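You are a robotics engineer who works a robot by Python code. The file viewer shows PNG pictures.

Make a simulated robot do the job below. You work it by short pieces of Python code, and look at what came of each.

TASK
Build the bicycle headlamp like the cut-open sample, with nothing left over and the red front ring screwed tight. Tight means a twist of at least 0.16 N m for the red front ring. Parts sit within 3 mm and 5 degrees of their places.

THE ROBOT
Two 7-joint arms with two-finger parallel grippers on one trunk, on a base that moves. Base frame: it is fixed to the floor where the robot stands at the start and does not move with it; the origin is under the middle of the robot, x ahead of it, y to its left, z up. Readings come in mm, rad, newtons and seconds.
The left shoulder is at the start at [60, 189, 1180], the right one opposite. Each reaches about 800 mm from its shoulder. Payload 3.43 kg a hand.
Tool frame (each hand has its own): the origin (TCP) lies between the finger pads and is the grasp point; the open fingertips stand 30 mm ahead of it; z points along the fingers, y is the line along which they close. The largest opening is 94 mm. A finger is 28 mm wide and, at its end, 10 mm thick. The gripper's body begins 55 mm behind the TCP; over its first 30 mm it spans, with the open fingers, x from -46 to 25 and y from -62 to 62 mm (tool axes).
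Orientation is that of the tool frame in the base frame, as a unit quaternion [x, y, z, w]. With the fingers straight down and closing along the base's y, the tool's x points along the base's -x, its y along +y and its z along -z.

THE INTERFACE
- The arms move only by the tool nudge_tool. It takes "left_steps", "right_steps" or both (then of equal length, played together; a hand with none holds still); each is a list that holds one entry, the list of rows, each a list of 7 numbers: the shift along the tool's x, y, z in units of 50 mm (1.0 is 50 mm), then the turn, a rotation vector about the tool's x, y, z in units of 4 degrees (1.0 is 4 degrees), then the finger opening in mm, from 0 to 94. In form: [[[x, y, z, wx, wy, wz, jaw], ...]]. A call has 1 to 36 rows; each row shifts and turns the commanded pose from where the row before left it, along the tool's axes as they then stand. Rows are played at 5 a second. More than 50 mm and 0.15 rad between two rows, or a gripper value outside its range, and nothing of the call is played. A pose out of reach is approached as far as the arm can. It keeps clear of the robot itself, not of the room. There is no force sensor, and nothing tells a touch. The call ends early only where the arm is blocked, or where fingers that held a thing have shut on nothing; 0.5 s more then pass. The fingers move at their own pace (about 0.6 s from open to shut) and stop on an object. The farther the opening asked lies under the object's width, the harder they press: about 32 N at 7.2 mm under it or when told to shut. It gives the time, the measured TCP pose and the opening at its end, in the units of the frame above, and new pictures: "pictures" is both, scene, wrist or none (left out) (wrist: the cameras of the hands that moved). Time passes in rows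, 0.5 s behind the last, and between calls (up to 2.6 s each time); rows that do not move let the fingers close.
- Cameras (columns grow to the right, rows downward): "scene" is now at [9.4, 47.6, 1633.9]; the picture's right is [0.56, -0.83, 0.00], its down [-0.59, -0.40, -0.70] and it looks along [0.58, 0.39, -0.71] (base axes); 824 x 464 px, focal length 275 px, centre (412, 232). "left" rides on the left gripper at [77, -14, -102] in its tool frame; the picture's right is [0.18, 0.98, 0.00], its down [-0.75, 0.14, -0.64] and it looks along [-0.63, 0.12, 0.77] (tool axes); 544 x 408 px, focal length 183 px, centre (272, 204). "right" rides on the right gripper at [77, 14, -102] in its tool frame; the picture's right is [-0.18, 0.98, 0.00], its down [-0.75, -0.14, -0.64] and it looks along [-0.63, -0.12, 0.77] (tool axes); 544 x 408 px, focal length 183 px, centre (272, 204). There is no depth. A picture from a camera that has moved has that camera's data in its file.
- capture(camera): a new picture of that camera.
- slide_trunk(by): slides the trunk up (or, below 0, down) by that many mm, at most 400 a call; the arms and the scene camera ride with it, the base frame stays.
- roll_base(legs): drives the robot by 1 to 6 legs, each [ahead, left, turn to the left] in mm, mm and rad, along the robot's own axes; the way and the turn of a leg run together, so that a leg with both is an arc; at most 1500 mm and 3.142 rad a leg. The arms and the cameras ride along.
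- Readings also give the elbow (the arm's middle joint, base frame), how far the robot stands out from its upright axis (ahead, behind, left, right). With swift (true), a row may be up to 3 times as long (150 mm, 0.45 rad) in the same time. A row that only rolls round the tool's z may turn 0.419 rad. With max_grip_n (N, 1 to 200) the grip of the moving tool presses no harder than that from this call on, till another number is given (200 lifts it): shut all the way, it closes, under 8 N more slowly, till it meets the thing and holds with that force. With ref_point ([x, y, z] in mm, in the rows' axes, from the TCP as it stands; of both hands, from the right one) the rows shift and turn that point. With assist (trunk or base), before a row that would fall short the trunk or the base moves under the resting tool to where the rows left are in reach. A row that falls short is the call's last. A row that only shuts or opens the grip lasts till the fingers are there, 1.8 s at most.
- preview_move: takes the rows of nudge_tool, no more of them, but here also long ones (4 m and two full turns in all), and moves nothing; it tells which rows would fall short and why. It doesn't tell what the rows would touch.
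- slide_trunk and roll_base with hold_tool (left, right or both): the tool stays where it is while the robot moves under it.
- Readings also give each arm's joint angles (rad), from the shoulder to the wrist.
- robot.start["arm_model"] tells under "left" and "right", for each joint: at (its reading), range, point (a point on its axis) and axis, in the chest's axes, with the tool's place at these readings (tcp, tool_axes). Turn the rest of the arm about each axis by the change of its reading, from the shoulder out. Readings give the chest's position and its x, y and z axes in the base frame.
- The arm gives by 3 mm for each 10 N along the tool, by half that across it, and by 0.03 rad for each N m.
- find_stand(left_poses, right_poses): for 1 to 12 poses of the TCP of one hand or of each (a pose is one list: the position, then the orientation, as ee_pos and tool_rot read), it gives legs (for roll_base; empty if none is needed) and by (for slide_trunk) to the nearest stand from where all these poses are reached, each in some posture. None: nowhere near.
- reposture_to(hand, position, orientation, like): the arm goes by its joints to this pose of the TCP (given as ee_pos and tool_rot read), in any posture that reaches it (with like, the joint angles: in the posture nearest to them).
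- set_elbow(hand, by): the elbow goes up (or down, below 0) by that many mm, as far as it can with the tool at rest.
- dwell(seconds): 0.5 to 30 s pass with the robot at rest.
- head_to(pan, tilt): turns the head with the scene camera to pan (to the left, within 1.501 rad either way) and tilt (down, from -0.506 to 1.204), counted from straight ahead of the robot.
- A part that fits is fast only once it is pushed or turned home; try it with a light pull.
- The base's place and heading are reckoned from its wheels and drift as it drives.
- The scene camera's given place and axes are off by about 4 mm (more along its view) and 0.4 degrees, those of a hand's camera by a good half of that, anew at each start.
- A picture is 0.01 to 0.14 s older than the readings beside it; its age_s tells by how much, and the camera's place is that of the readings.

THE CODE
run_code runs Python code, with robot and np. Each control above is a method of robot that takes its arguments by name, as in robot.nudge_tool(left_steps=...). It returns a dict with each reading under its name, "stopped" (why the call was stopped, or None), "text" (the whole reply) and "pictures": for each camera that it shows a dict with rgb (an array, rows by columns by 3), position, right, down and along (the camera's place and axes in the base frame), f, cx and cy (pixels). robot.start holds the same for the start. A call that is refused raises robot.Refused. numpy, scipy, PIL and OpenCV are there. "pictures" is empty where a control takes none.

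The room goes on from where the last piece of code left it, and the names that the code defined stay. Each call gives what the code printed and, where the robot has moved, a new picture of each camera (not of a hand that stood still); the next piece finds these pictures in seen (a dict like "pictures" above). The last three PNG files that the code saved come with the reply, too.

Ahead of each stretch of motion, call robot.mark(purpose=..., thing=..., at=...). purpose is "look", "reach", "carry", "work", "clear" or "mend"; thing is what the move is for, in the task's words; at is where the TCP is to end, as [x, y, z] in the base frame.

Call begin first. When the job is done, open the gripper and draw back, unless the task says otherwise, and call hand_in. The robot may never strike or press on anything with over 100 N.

Request:
begin()

```text
The code runs in /workdir/runs/start0.
time_s: 0.0
left_ee_pos: [297.9, 452.3, 1125.9]
left_tool_rot: [0.0, 1.0, -0.001, -0.001]
left_gripper_width: 93.9
left_joint angles: [0.834, 0.187, 0.182, 1.868, 0.0, 0.904, -0.834]
left_elbow: [140.6, 277.8, 1470.3]
right_ee_pos: [345.6, 56.0, 1127.3]
right_tool_rot: [0.0, 1.0, -0.001, 0.0]
right_gripper_width: 93.8
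right_joint angles: [-0.71, 0.248, 0.175, 1.773, 0.0, 0.944, 0.709]
right_elbow: [162.1, -101.5, 1467.3]
trunk travel left (down, up): [-752.0, 238.0]
robot x, y, heading: [1.3, -2.3, 0.003]
stands out: [399.0, 230.0, 514.0, 280.0]
chest position: [0.8, 1.1, 1179.3]
chest axes: [[1.0, 0.0, -0.0009], [0.0, 1.0, -0.0013], [0.0009, 0.0013, 1.0]]
head pan, tilt: [0.59, 0.794]
at 0 s; pictures: scene, right, left
```

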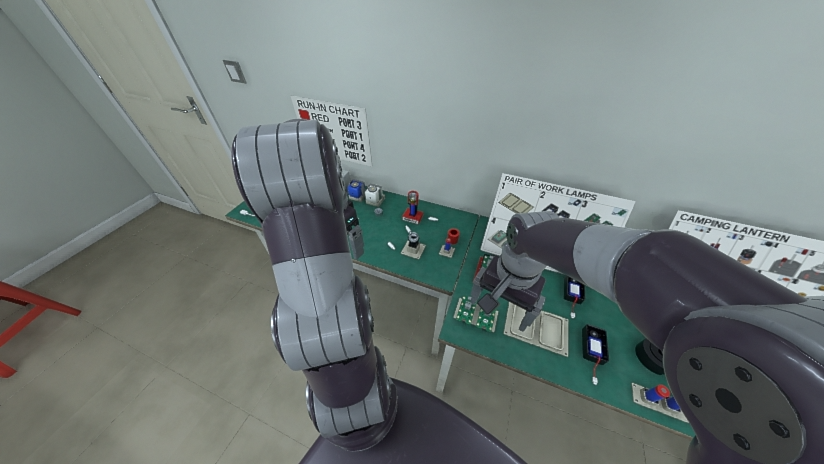

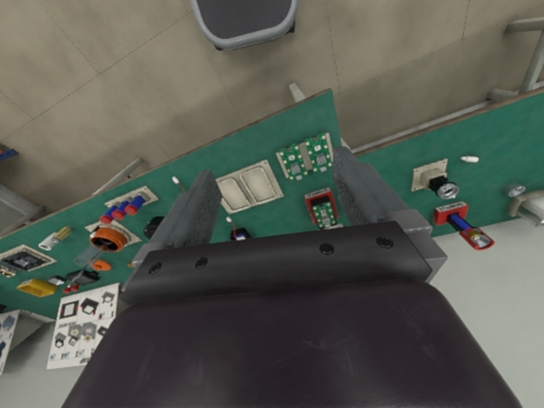

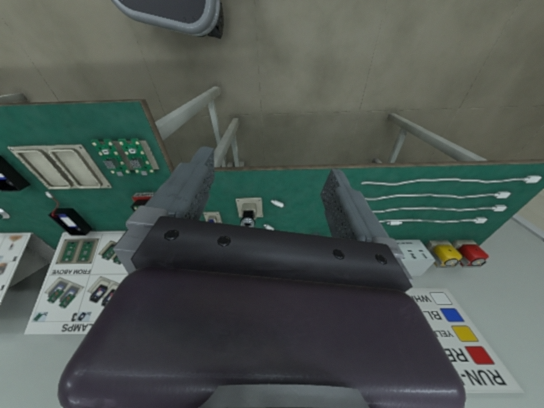

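```python
from PIL import Image
import cv2
print(robot.start.keys())
for k,v in robot.start['pictures'].items():
    print(k,{a:b for a,b in v.items() if a!='rgb'})
print(robot.start['arm_model'])
def crop(p,box,s,name):
    im=Image.fromarray(p['rgb']).crop(box)
    im=im.resize((int(im.width*s),int(im.height*s)),Image.BICUBIC); im.save(name)
P=robot.start['pictures']
crop(P['scene'],(330,165,490,285),7,'a.png')
crop(P['right'],(400,130,544,270),7,'b.png')
crop(P['left'],(190,180,320,250),7,'c.png')
```

```text
dict_keys(['stopped', 'text', 'time_s', 'left_ee_pos', 'left_tool_rot', 'left_gripper_width', 'left_joint angles', 'left_elbow', 'right_ee_pos', 'right_tool_rot', 'right_gripper_width', 'right_joint angles', 'right_elbow', 'trunk travel left (down, up)', 'robot x, y, heading', 'stands out', 'chest position', 'chest axes', 'head pan, tilt', 'pictures', 'arm_model'])
scene {'position': array([   9.4,   47.6, 1633.9]), 'right': array([ 5.559e-01, -8.312e-01,  6.000e-04]), 'down': array([-0.5934, -0.3974, -0.6999]), 'along': array([ 0.5821,  0.3887, -0.7142]), 'f': 274.8, 'cx': 412.0, 'cy': 232.0, 'age_s': 0.029}
right {'position': array([ 270.2,   71.6, 1231. ]), 'right': array([ 1.848e-01,  9.828e-01, -6.000e-04]), 'down': array([ 0.7519, -0.1409,  0.6441]), 'along': array([ 0.6329, -0.1195, -0.7649]), 'f': 182.8, 'cx': 272.0, 'cy': 204.0, 'age_s': 0.017}
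left {'position': array([ 221.2,  437.2, 1227.8]), 'right': array([-1.818e-01,  9.833e-01, -9.000e-04]), 'down': array([0.7545, 0.14  , 0.6412]), 'along': array([ 0.6306,  0.1159, -0.7674]), 'f': 182.8, 'cx': 272.0, 'cy': 204.0, 'age_s': 0.014}
{'left': {'at': [0.83497, 0.18658, 0.18221, 1.86785, -0.00035, 0.90443, -0.83462], 'range': [[-2.25147, 2.25147], [-0.31416, 2.70526], [-0.45379, 1.65806], [0.03491, 2.56563], [-2.86234, 2.86234], [-2.00713, 0.95993], [-3.00197, 3.00197]], 'point': [[59.1, 187.4, -99.3], [59.0, 187.3, 0.7], [78.6, 208.9, 156.7], [138.7, 275.2, 292.5], [198.7, 341.5, 266.4], [295.9, 448.9, 153.0], [296.0, 449.0, 83.0]], 'axis': [[-0.0009, -0.0013, 1.0], [-0.7413, 0.6712, 0.0002], [-0.7413, 0.6712, 0.0002], [-0.7413, 0.6712, 0.0002], [-0.5283, -0.5837, 0.6166], [-0.7411, 0.6714, 0.0006], [-0.0008, -0.0017, 1.0]], 'slides': [False, False, False, False, False, False, False], 'tcp': [296.1, 449.2, -52.0], 'tool_axes': [[-1.0, 0.0, -0.0008], [0.0, 1.0, 0.0017], [0.0008, 0.0017, -1.0]]}, 'right': {'at': [-0.70965, 0.24714, 0.17523, 1.77413, 0.00035, 0.94492, 0.70948], 'range': [[-2.25147, 2.25147], [-0.31416, 2.70526], [-0.45379, 1.65806], [0.03491, 2.56563], [-2.86234, 2.86234], [-2.00713, 0.95993], [-3.00197, 3.00197]], 'point': [[59.1, -190.2, -99.8], [59.0, -190.4, 0.2], [88.3, -165.3, 154.2], [161.6, -102.4, 284.9], [230.2, -43.4, 262.5], [343.4, 53.9, 155.0], [343.5, 54.0, 85.0]], 'axis': [[0.0009, 0.0013, -1.0], [-0.6516, 0.7586, 0.0004], [-0.6516, 0.7586, 0.0004], [-0.6516, 0.7586, 0.0004], [0.6154, 0.529, -0.5844], [-0.6515, 0.7587, 0.0007], [0.0009, 0.0016, -1.0]], 'slides': [False, False, False, False, False, False, False], 'tcp': [343.6, 54.2, -50.0], 'tool_axes': [[-1.0, -0.0001, -0.0009], [-0.0001, 1.0, 0.0016], [0.0009, 0.0016, -1.0]]}}
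at 0 s; pictures: a.png, b.png, c.png
```

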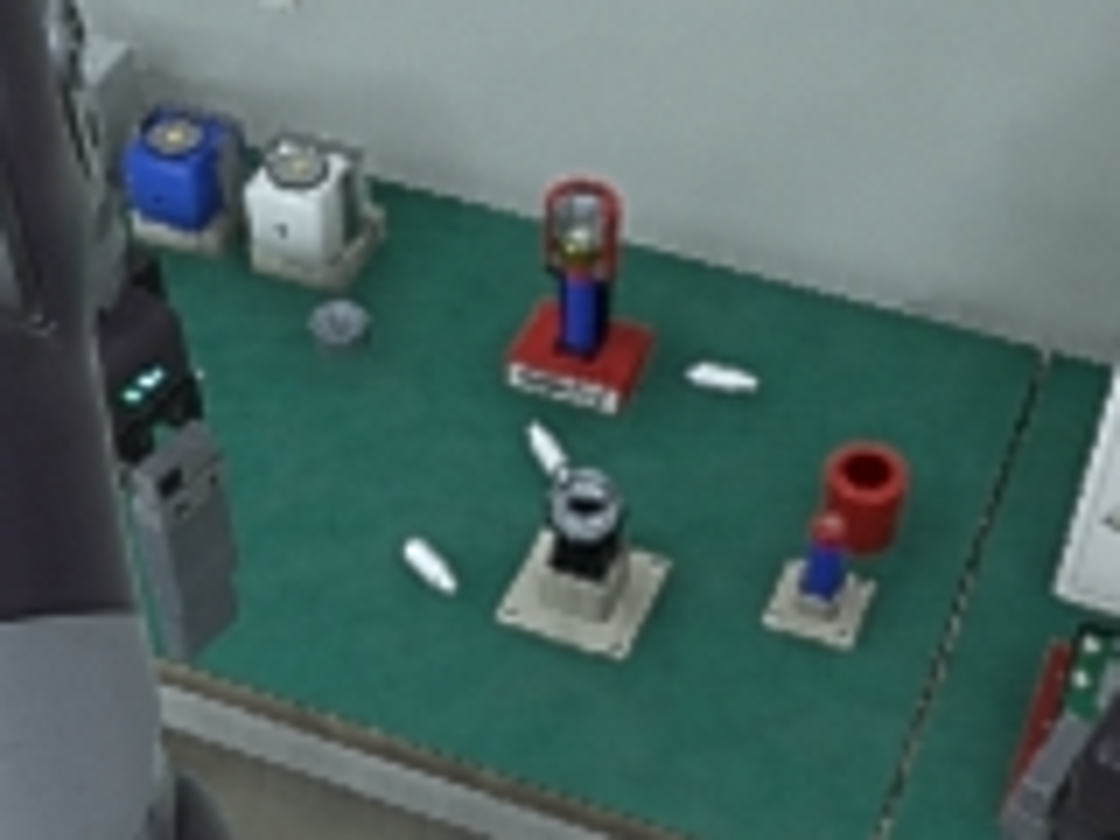

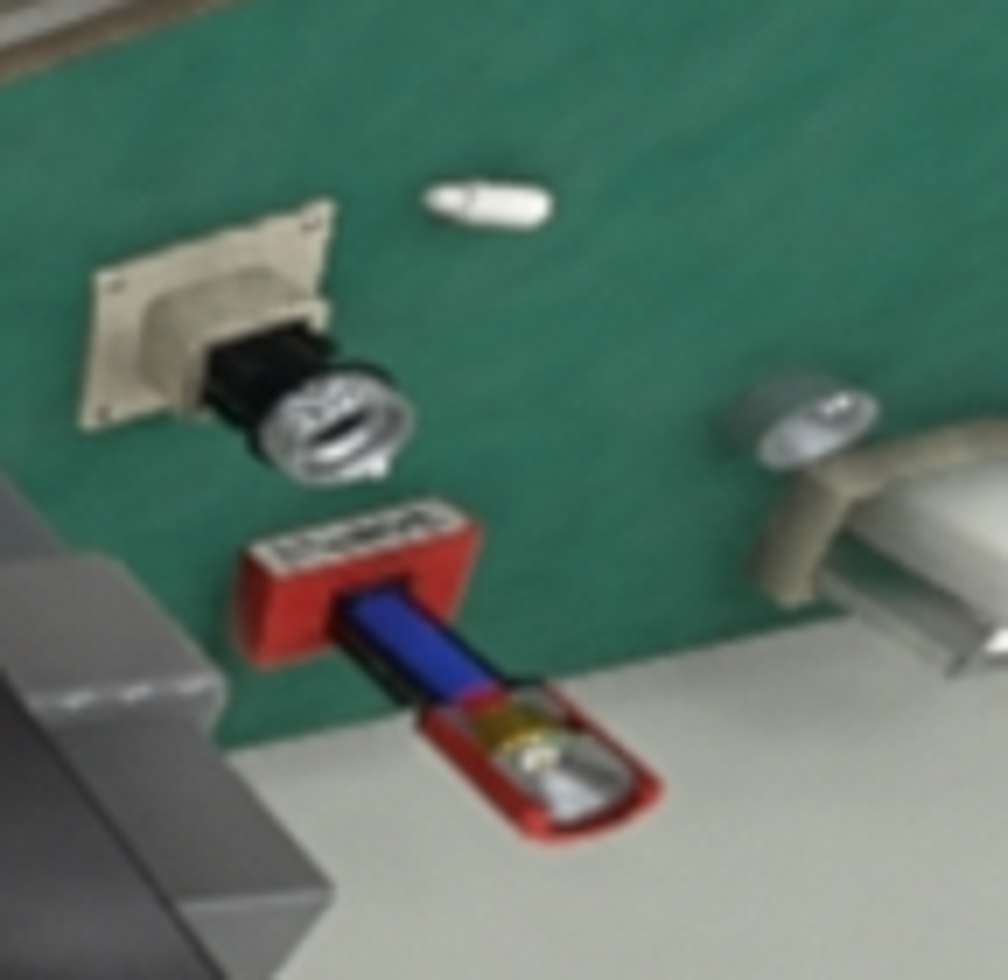

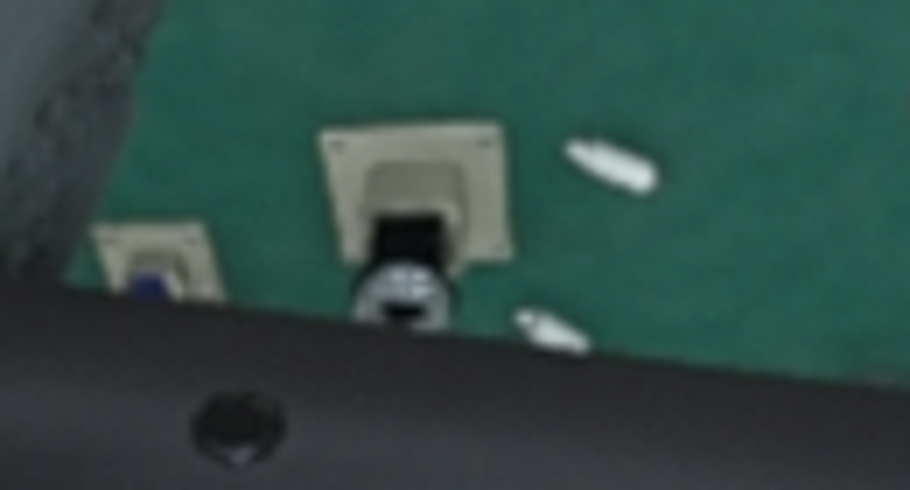

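```python
from scipy.spatial.transform import Rotation as Rot
def ray(p,u,v):
    d=p['along']+p['right']*(u-p['cx'])/p['f']+p['down']*(v-p['cy'])/p['f']
    return np.array(p['position'],float),d/np.linalg.norm(d)
def tri(*obs):
    A=np.zeros((3,3));b=np.zeros(3);rs=[]
    for p,u,v in obs:
        o,d=ray(p,u,v);M=np.eye(3)-np.outer(d,d);A+=M;b+=M@o;rs.append((o,M))
    x=np.linalg.solve(A,b)
    return x.round(1),[round(float(np.linalg.norm(M@(x-o))),1) for o,M in rs]
def onz(p,u,v,z):
    o,d=ray(p,u,v);return (o+d*(z-o[2])/d[2]).round(1)
def proj(p,X):
    d=np.array(X,float)-p['position'];z=d@p['along']
    return np.stack([p['cx']+p['f']*(d@p['right'])/z,p['cy']+p['f']*(d@p['down'])/z],-1)
S,R_,L_=P['scene'],P['right'],P['left']
s=lambda x,y:(S,330+x/7,165+y/7)
r=lambda x,y:(R_,400+x/7,130+y/7)
l=lambda x,y:(L_,190+x/7,180+y/7)
print('plate near-left',tri(s(497,617),r(333,203),l(502,125)))
print('plate near-right',tri(s(624,657),r(95,273),l(320,131)))
print('body top',tri(s(586,500),r(338,428),l(403,305)))
print('reflector',tri(s(339,320),r(817,428)))
print('white',tri(s(428,565),r(490,203),l(612,167)))
print('sample top',tri(s(583,195),r(600,805)))
crop(P['scene'],(200,60,520,330),4,'a.png')
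crop(P['left'],(300,140,544,300),5,'b.png')
crop(P['right'],(330,80,544,270),5,'c.png')
```

```text
plate near-left (array([559. , 468.4, 803.8]), [5.2, 0.4, 5.5])
plate near-right (array([574.3, 393. , 804.5]), [5.1, 0.6, 4.5])
body top (array([603.3, 438.7, 874.7]), [7.1, 0.9, 7.3])
reflector (array([700.7, 694.1, 813.8]), [3.6, 3.6])
white (array([565., 518., 811.]), [4.7, 0.8, 4.1])
sample top (array([765.8, 551.4, 933.3]), [5.2, 5.2])
at 0 s; pictures: a.png, b.png, c.png
```

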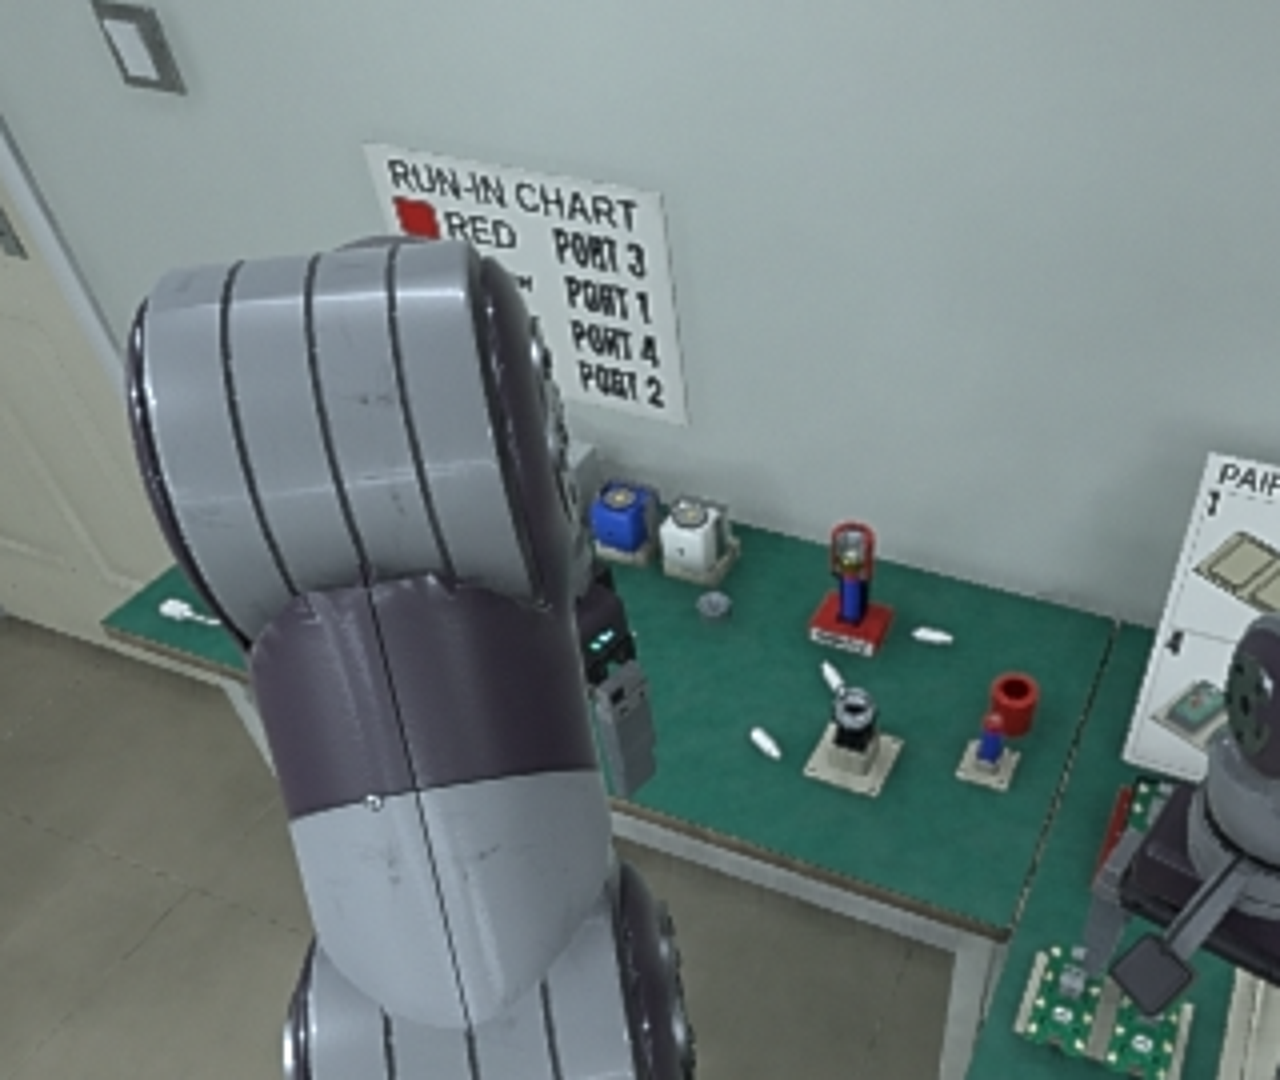

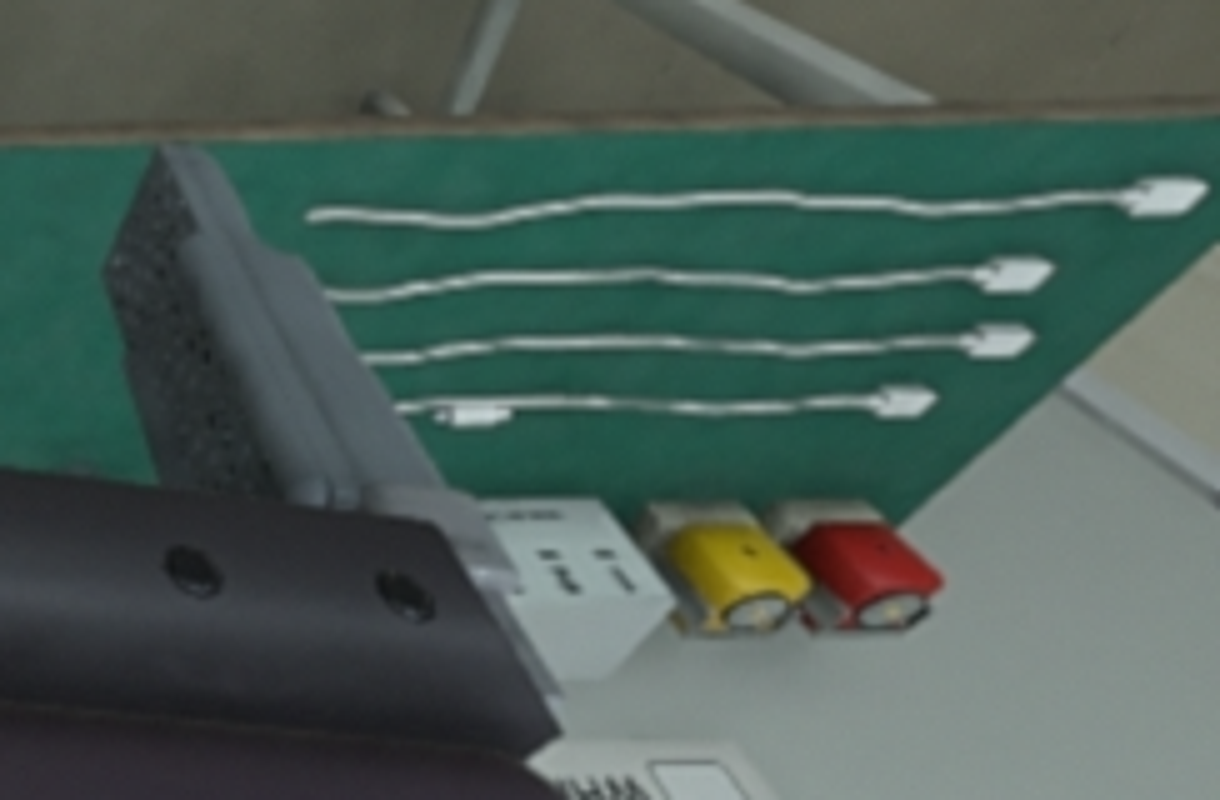

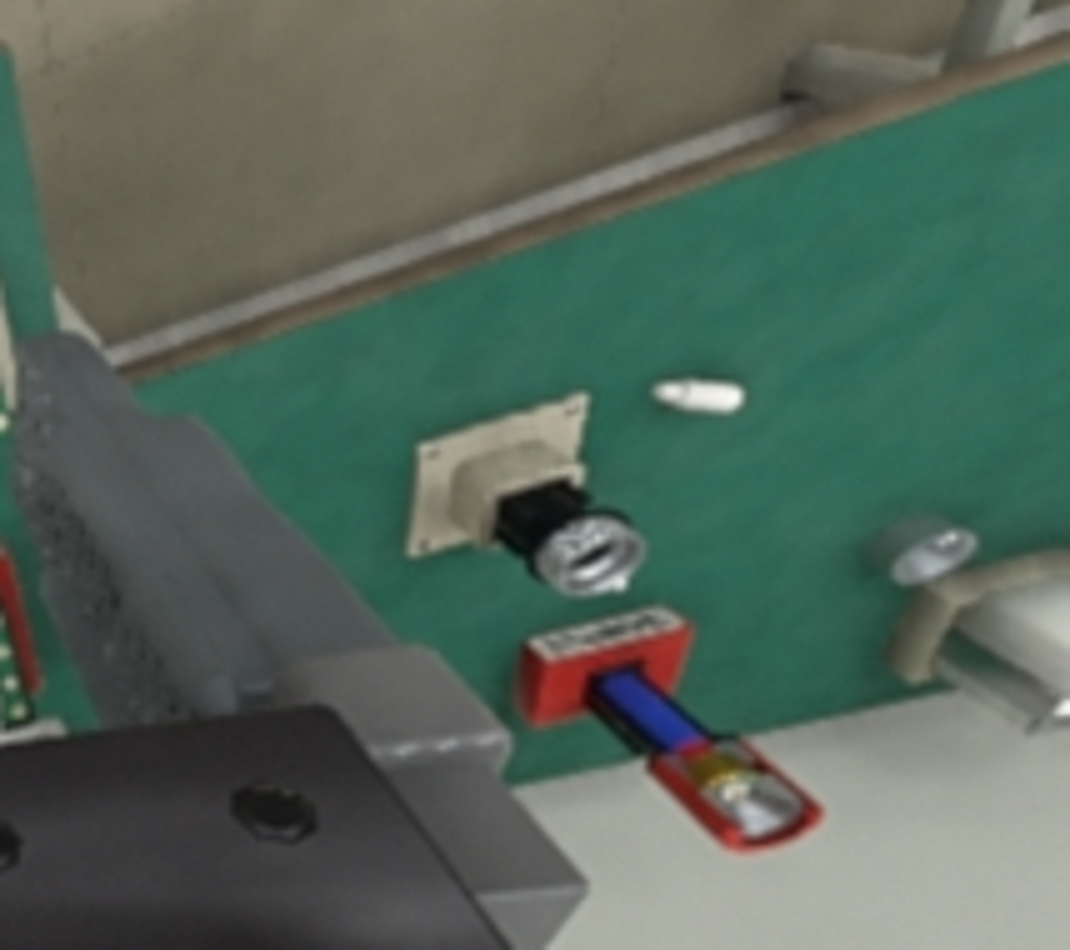

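```python
def ortho(p,z,x0,x1,y0,y1,res=1.0):
    xs=np.arange(x1,x0,-res);ys=np.arange(y1,y0,-res)
    X,Y=np.meshgrid(xs,ys,indexing='ij')
    uv=proj(p,np.stack([X,Y,np.full_like(X,z)],-1)).astype(np.float32)
    return cv2.remap(p['rgb'],uv[...,0],uv[...,1],cv2.INTER_CUBIC)
ims=[ortho(p,800,300,950,0,1400) for p in (S,R_,L_)]
for n,i in zip('abc',ims): Image.fromarray(i).save(n+'.png')
for n,(x,y) in dict(bat=(820,605),ring=(858,535),edge1=(160,665),edge2=(690,835),back1=(400,185),back2=(1040,350)).items(): print(n,onz(*s(x,y),800))
```

```text
bat [676.9 325.3 800. ]
ring [736.8 332.7 800. ]
edge1 [436.1 607.1 800. ]
edge2 [504.1 306.4 800. ]
back1 [854.9 760.9 800. ]
back2 [946.1 311.1 800. ]
at 0 s; pictures: a.png, b.png, c.png
```

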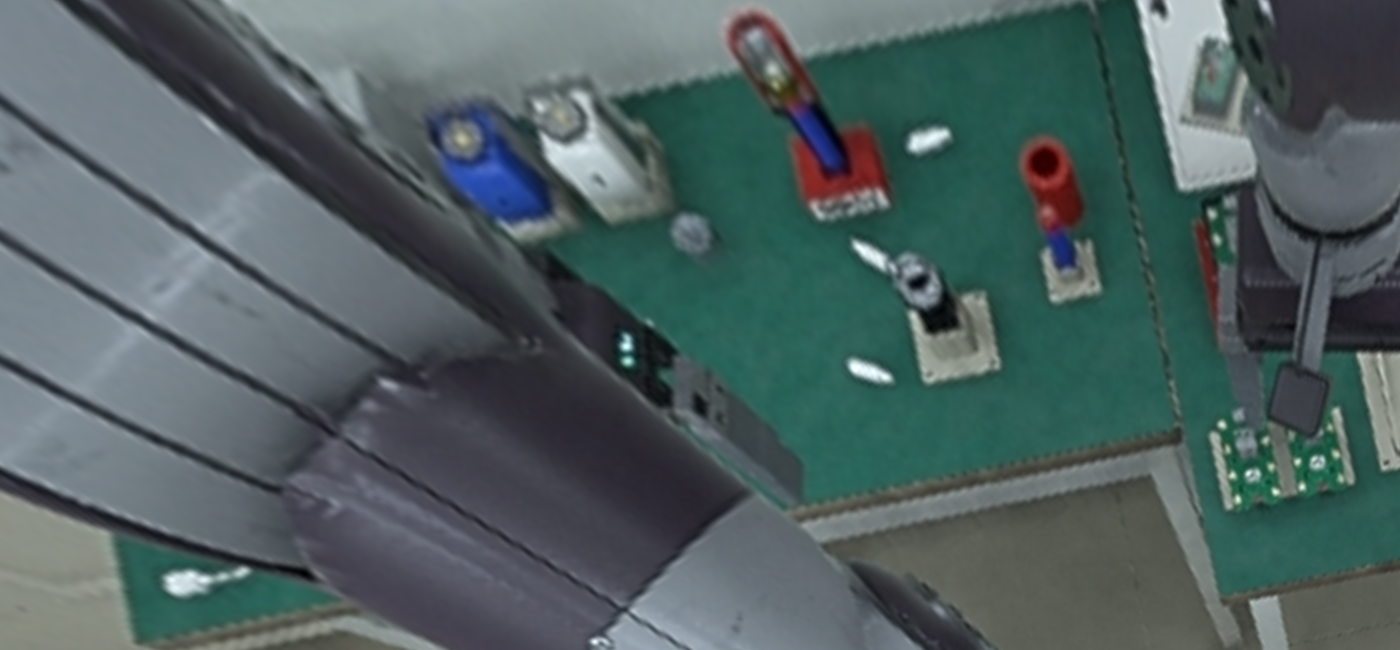

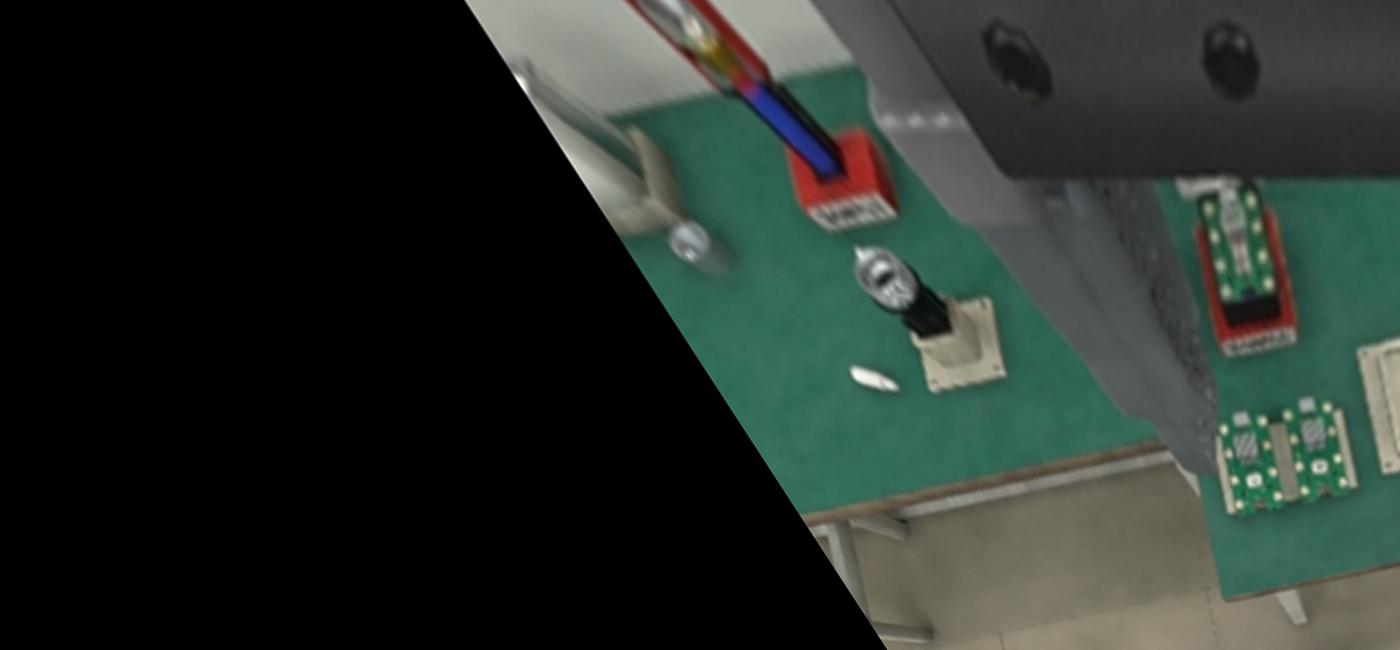

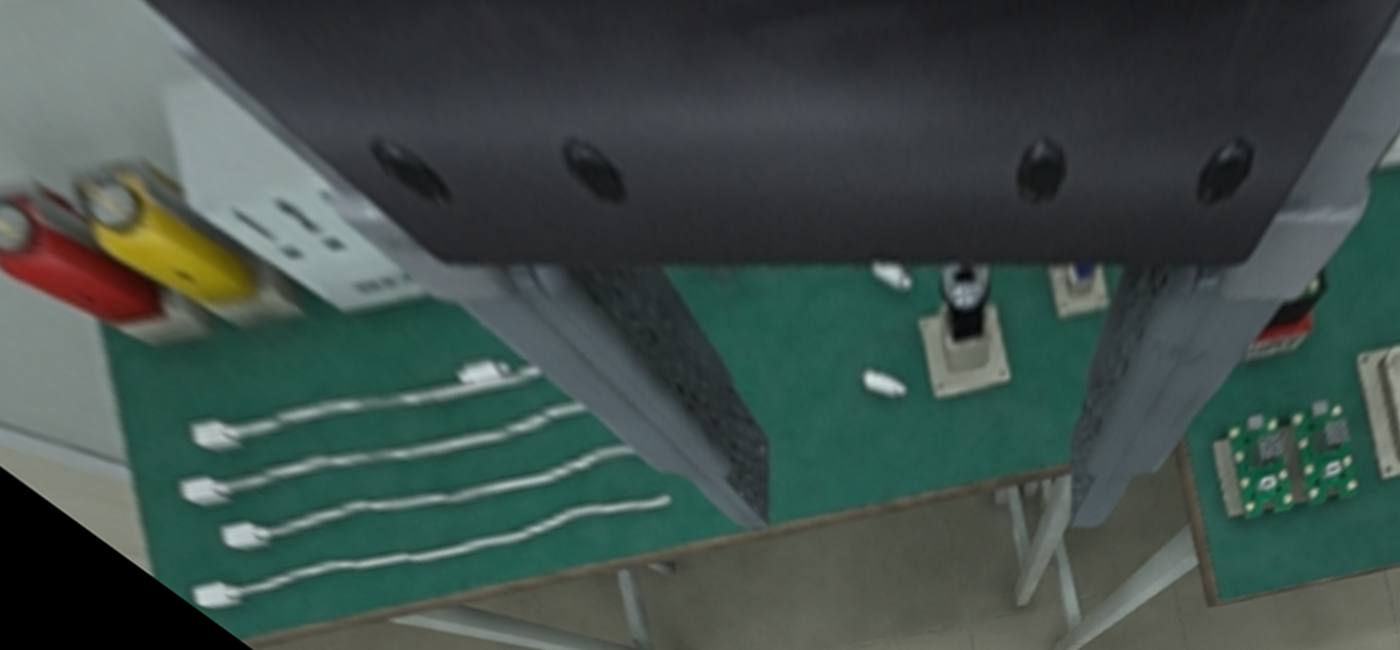

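```python
print('base FL',tri((R_,290,28),(L_,214,30)), 'wheel',tri((R_,293,32),(L_,221,38)))
for z in (50,150,250): print(z,onz(R_,218,46,z),onz(R_,290,28,z),onz(R_,192,3,z),onz(R_,298,3,z))
print('leg2 foot',onz(S,440,390,0),onz(R_,292,85,0),onz(L_,217,90,0))
print('leg1 foot',onz(S,435,353,0),onz(L_,236,120,0))
print('table2 corner',tri((S,440,340),(R_,331,89),(L_,145,99)))
th=np.radians(12);e1=np.array([np.cos(th),np.sin(th),0]);e2=np.array([-np.sin(th),np.cos(th),0])
def down(yaw):  # yaw deg about base z
    return Rot.from_euler('z',yaw,degrees=True)*Rot.from_quat([0,1,0,0])
def pose(p,R): return [float(x) for x in p]+[float(x) for x in R.as_quat()]
o=robot.find_stand(left_poses=[pose([690,685,830],down(12)),pose([603,439,960],down(12))],right_poses=[pose([677,325,950],down(12)),pose([750,340,850],down(12)),pose([750,340,950],down(12)),pose([603,439,980],down(12))])
print(o['text'])
```

```text
base FL (array([203.1, 164.5,  84.2]), [6.8, 6.8]) wheel (array([220.5, 182.4,  22.1]), [2.7, 2.7])
50 [ 206.2 -185.8   50. ] [208.1 167.9  50. ] [  49.9 -244.9   50. ] [135.9 212.1  50. ]
150 [ 211.6 -164.   150. ] [213.4 159.7 150. ] [  68.6 -218.1  150. ] [147.2 200.2 150. ]
250 [ 217.1 -142.2  250. ] [218.6 151.6 250. ] [  87.2 -191.3  250. ] [158.6 188.3 250. ]
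leg2 foot [444.8 158.1   0. ] [440.3 154.5   0. ] [447.2 156.    0. ]
leg1 foot [596.5 278.    0. ] [590.9 272.9   0. ]
table2 corner (array([354.5, 179.1, 779.5]), [6.3, 2.9, 5.5])
legs: [[375.0, 525.0, 0.0]]
by: -100.0
at 0 s; pictures: scene
```

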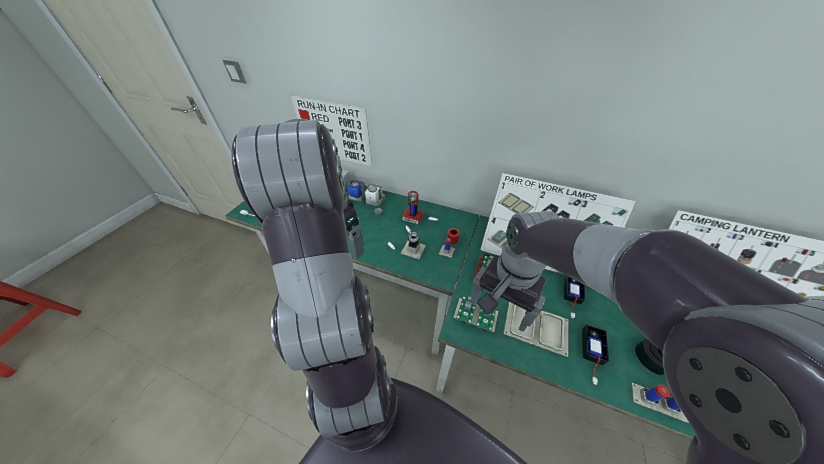

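```python
robot.mark(purpose='reach',thing='bicycle headlamp parts',at=[533,549,1127])
o=robot.roll_base(legs=[[84,351,0.206],[170,30,0]])
o=robot.head_to(pan=0.0,tilt=1.05)
print(o['text'])
P1={c:robot.capture(camera=c)['pictures'][c] for c in ('scene','left','right')}
crop(P1['scene'],(270,130,560,330),4,'a.png')
crop(P1['right'],(150,100,380,260),5,'b.png')
```

```text
time_s: 5.3
left_ee_pos: [404.0, 935.1, 1125.7]
left_tool_rot: [-0.109, 0.994, -0.001, 0.0]
left_gripper_width: 93.9
left_joint angles: [0.834, 0.188, 0.182, 1.866, 0.0, 0.908, -0.834]
left_elbow: [286.1, 732.8, 1471.5]
right_ee_pos: [535.9, 561.1, 1128.9]
right_tool_rot: [-0.109, 0.994, -0.001, -0.002]
right_gripper_width: 93.8
right_joint angles: [-0.71, 0.248, 0.175, 1.773, 0.0, 0.946, 0.709]
right_elbow: [391.6, 365.7, 1462.1]
trunk travel left (down, up): [-752.0, 238.0]
robot x, y, heading: [208.6, 430.1, 0.223]
stands out: [399.0, 255.0, 514.0, 280.0]
chest position: [211.2, 431.6, 1179.9]
chest axes: [[0.9764, 0.2162, -0.0009], [-0.2162, 0.9764, -0.0013], [0.0005, 0.0015, 1.0]]
head pan, tilt: [0.0, 1.051]
at 5 s; pictures: scene, right, left, a.png, b.png
```

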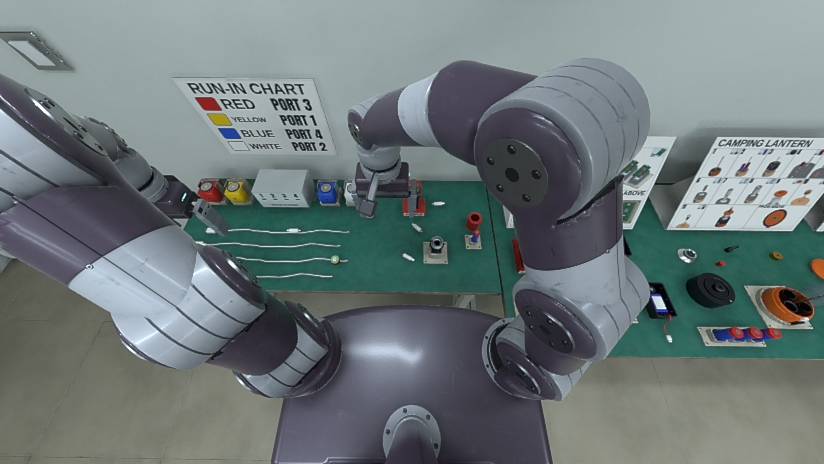

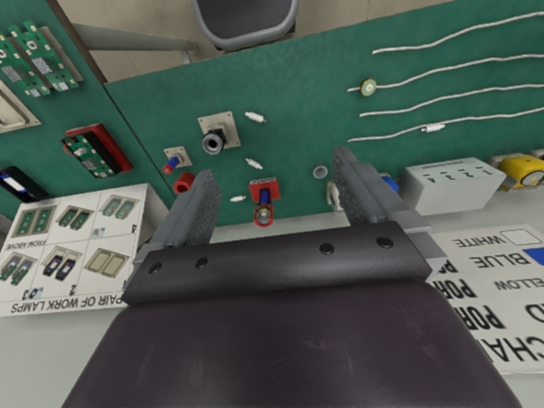

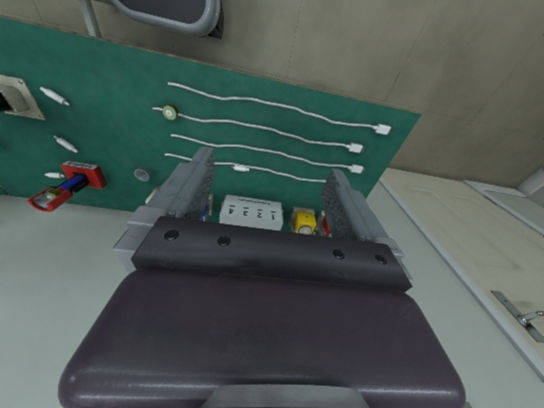

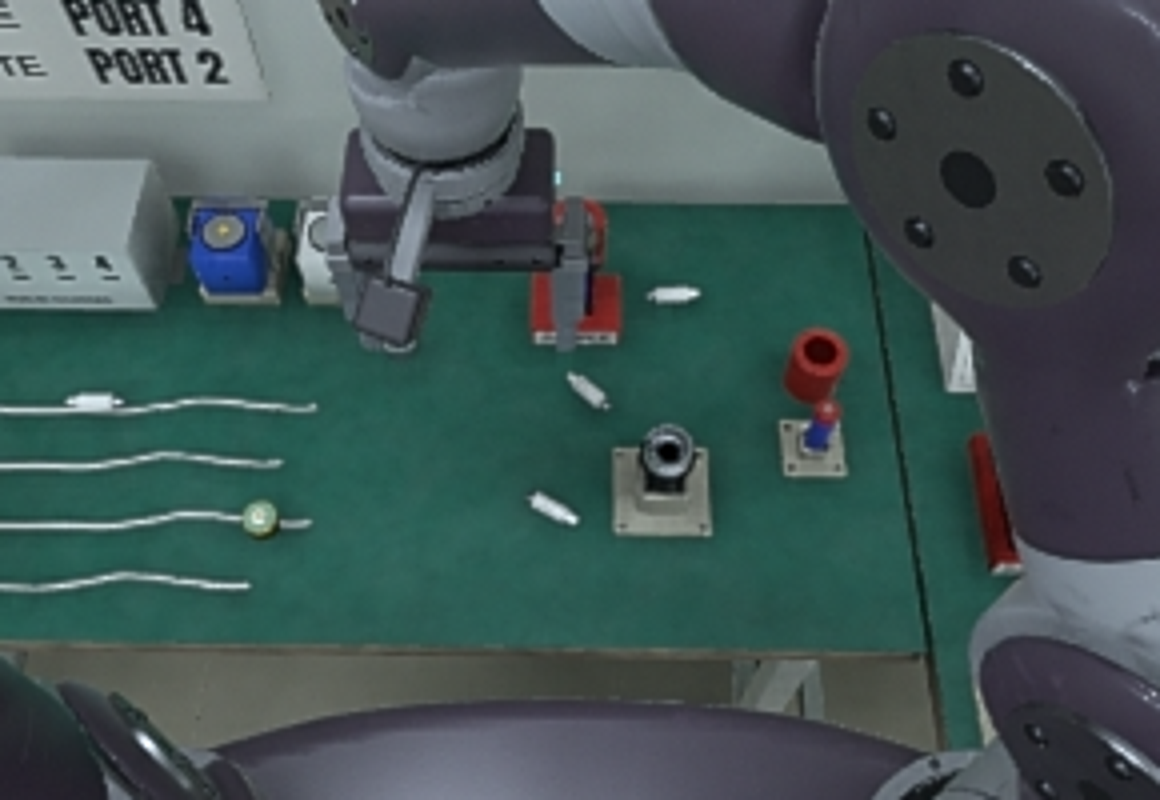

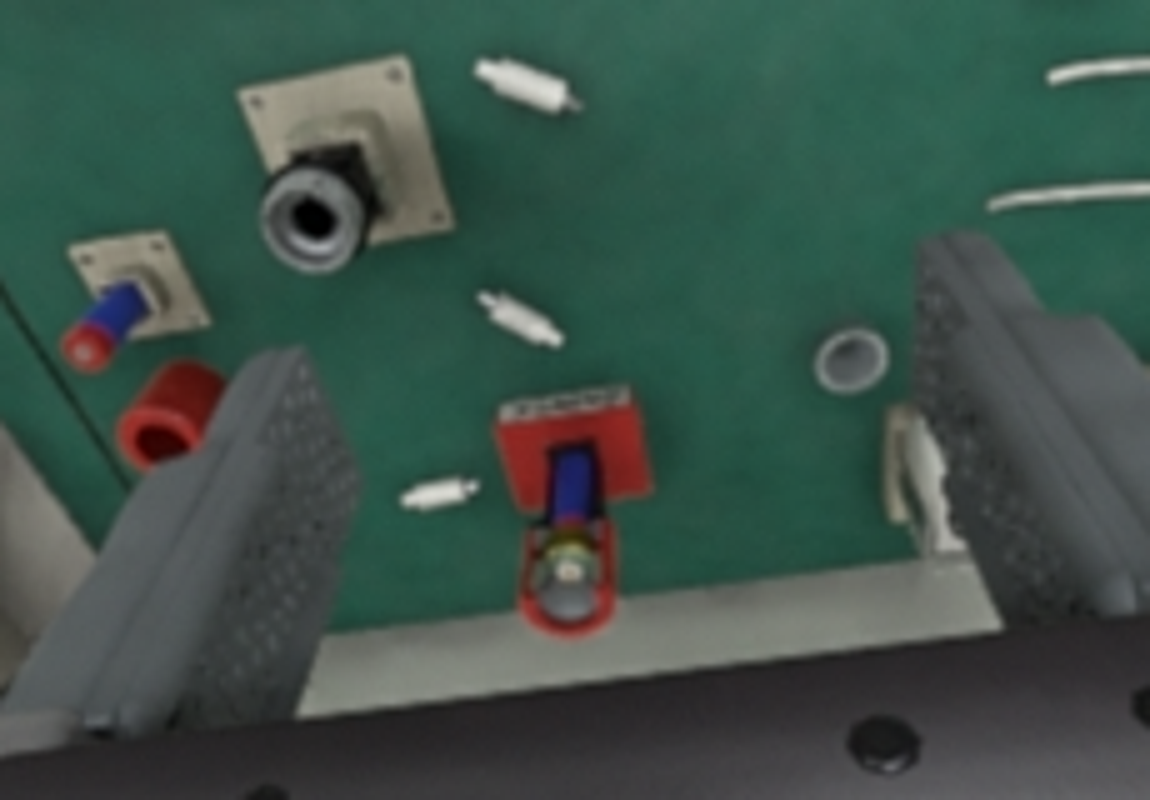

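```python
def tile(items,name,sz=420):
    ims=[]
    for p,(u,v),h in items:
        M=np.array([[2*h/sz,0,u-h],[0,2*h/sz,v-h]],np.float32)
        M[:,2]+=h/sz-0.5
        ims.append(cv2.warpAffine(p['rgb'],M,(sz,sz),flags=cv2.INTER_CUBIC|cv2.WARP_INVERSE_MAP))
    while len(ims)%3 and len(ims)>3: ims.append(ims[0]*0)
    Image.fromarray(np.vstack([np.hstack(ims[i:i+3]) for i in range(0,len(ims),3)])).save(name)
S,R_,L_=P1['scene'],P1['right'],P1['left']
tile([(S,(335,260),14),(R_,(368,88),14),(L_,(170,113),14),(R_,(320,172),14),(L_,(142,175),14),(L_,(55,195),30)],'a.png')
s=lambda x,y:(S,270+x/4,130+y/4)
r=lambda x,y:(R_,150+x/5,100+y/5)
print('body top',tri(s(667,450),r(313,220)))
print('plate',tri(s(614,533),r(406,55)),tri(s(712,535),r(238,92)),tri(s(613,449),r(455,228)))
print('bat top',tri(s(828,411),r(86,352)))
print('ring top',tri(s(822,349),r(160,437)))
print('refl',tri(r(851,361),(L_,141,175)))
print('led',tri((S,335,259.5),(R_,369,87),(L_,169,113)))
```

```text
body top (array([605.1, 443.8, 879.5]), [3.3, 3.3])
plate (array([558.9, 473.3, 814.5]), [3.1, 3.1]) (array([578.5, 396.7, 804.4]), [2.7, 2.7]) (array([634.3, 488.2, 809.9]), [2.5, 2.5])
bat top (array([675.7, 325.8, 864.1]), [2.3, 2.3])
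ring top (array([741. , 333.8, 844.4]), [6.5, 6.5])
refl (array([692.7, 688.8, 816.2]), [0.2, 0.2])
led (array([507.7, 746. , 817.4]), [4.2, 3.2, 1.5])
at 5 s; pictures: a.png
```

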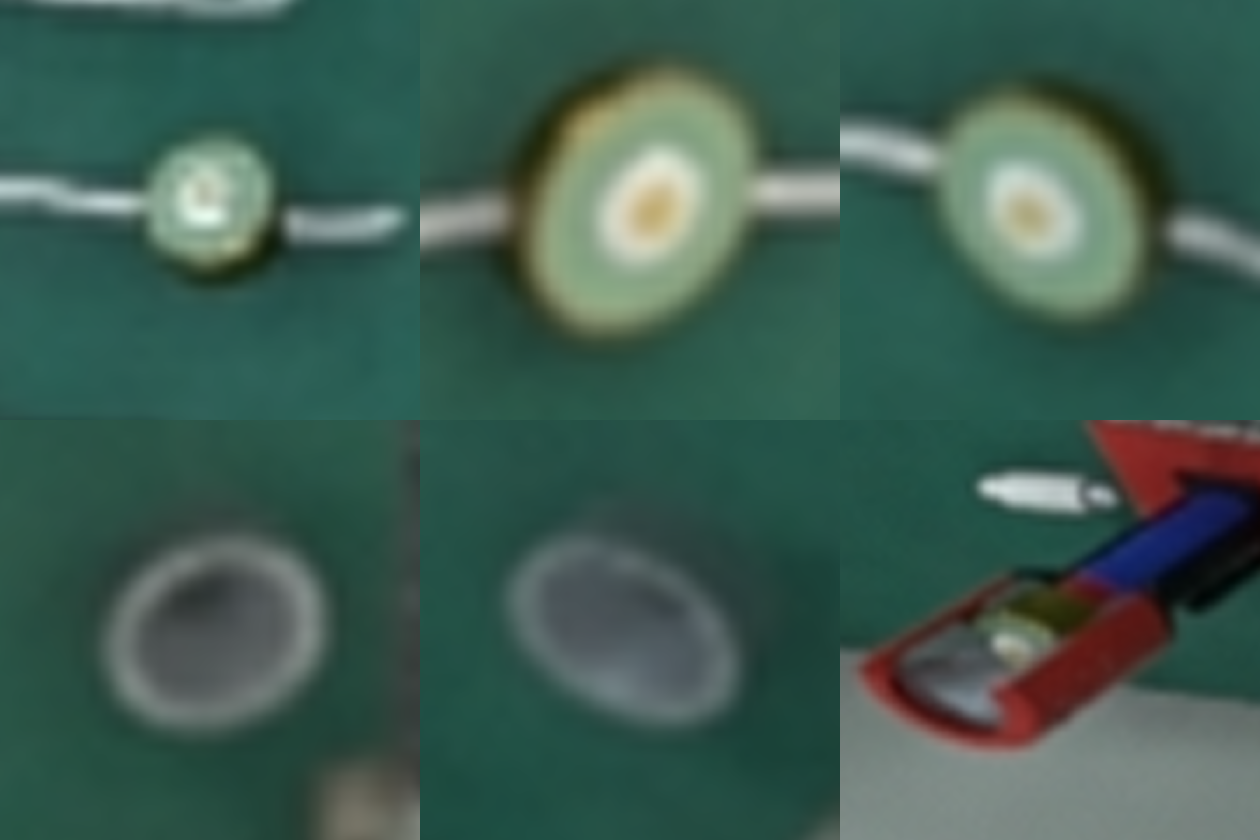

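```python
ims=[ortho(p,800,380,950,200,900,0.6) for p in (S,R_,L_)]
for n,i in zip('abc',ims): Image.fromarray(np.clip(i.astype(float)*1.5,0,255).astype(np.uint8)).save(n+'.png')
```

```text
at 5 s; pictures: a.png, b.png, c.png
```

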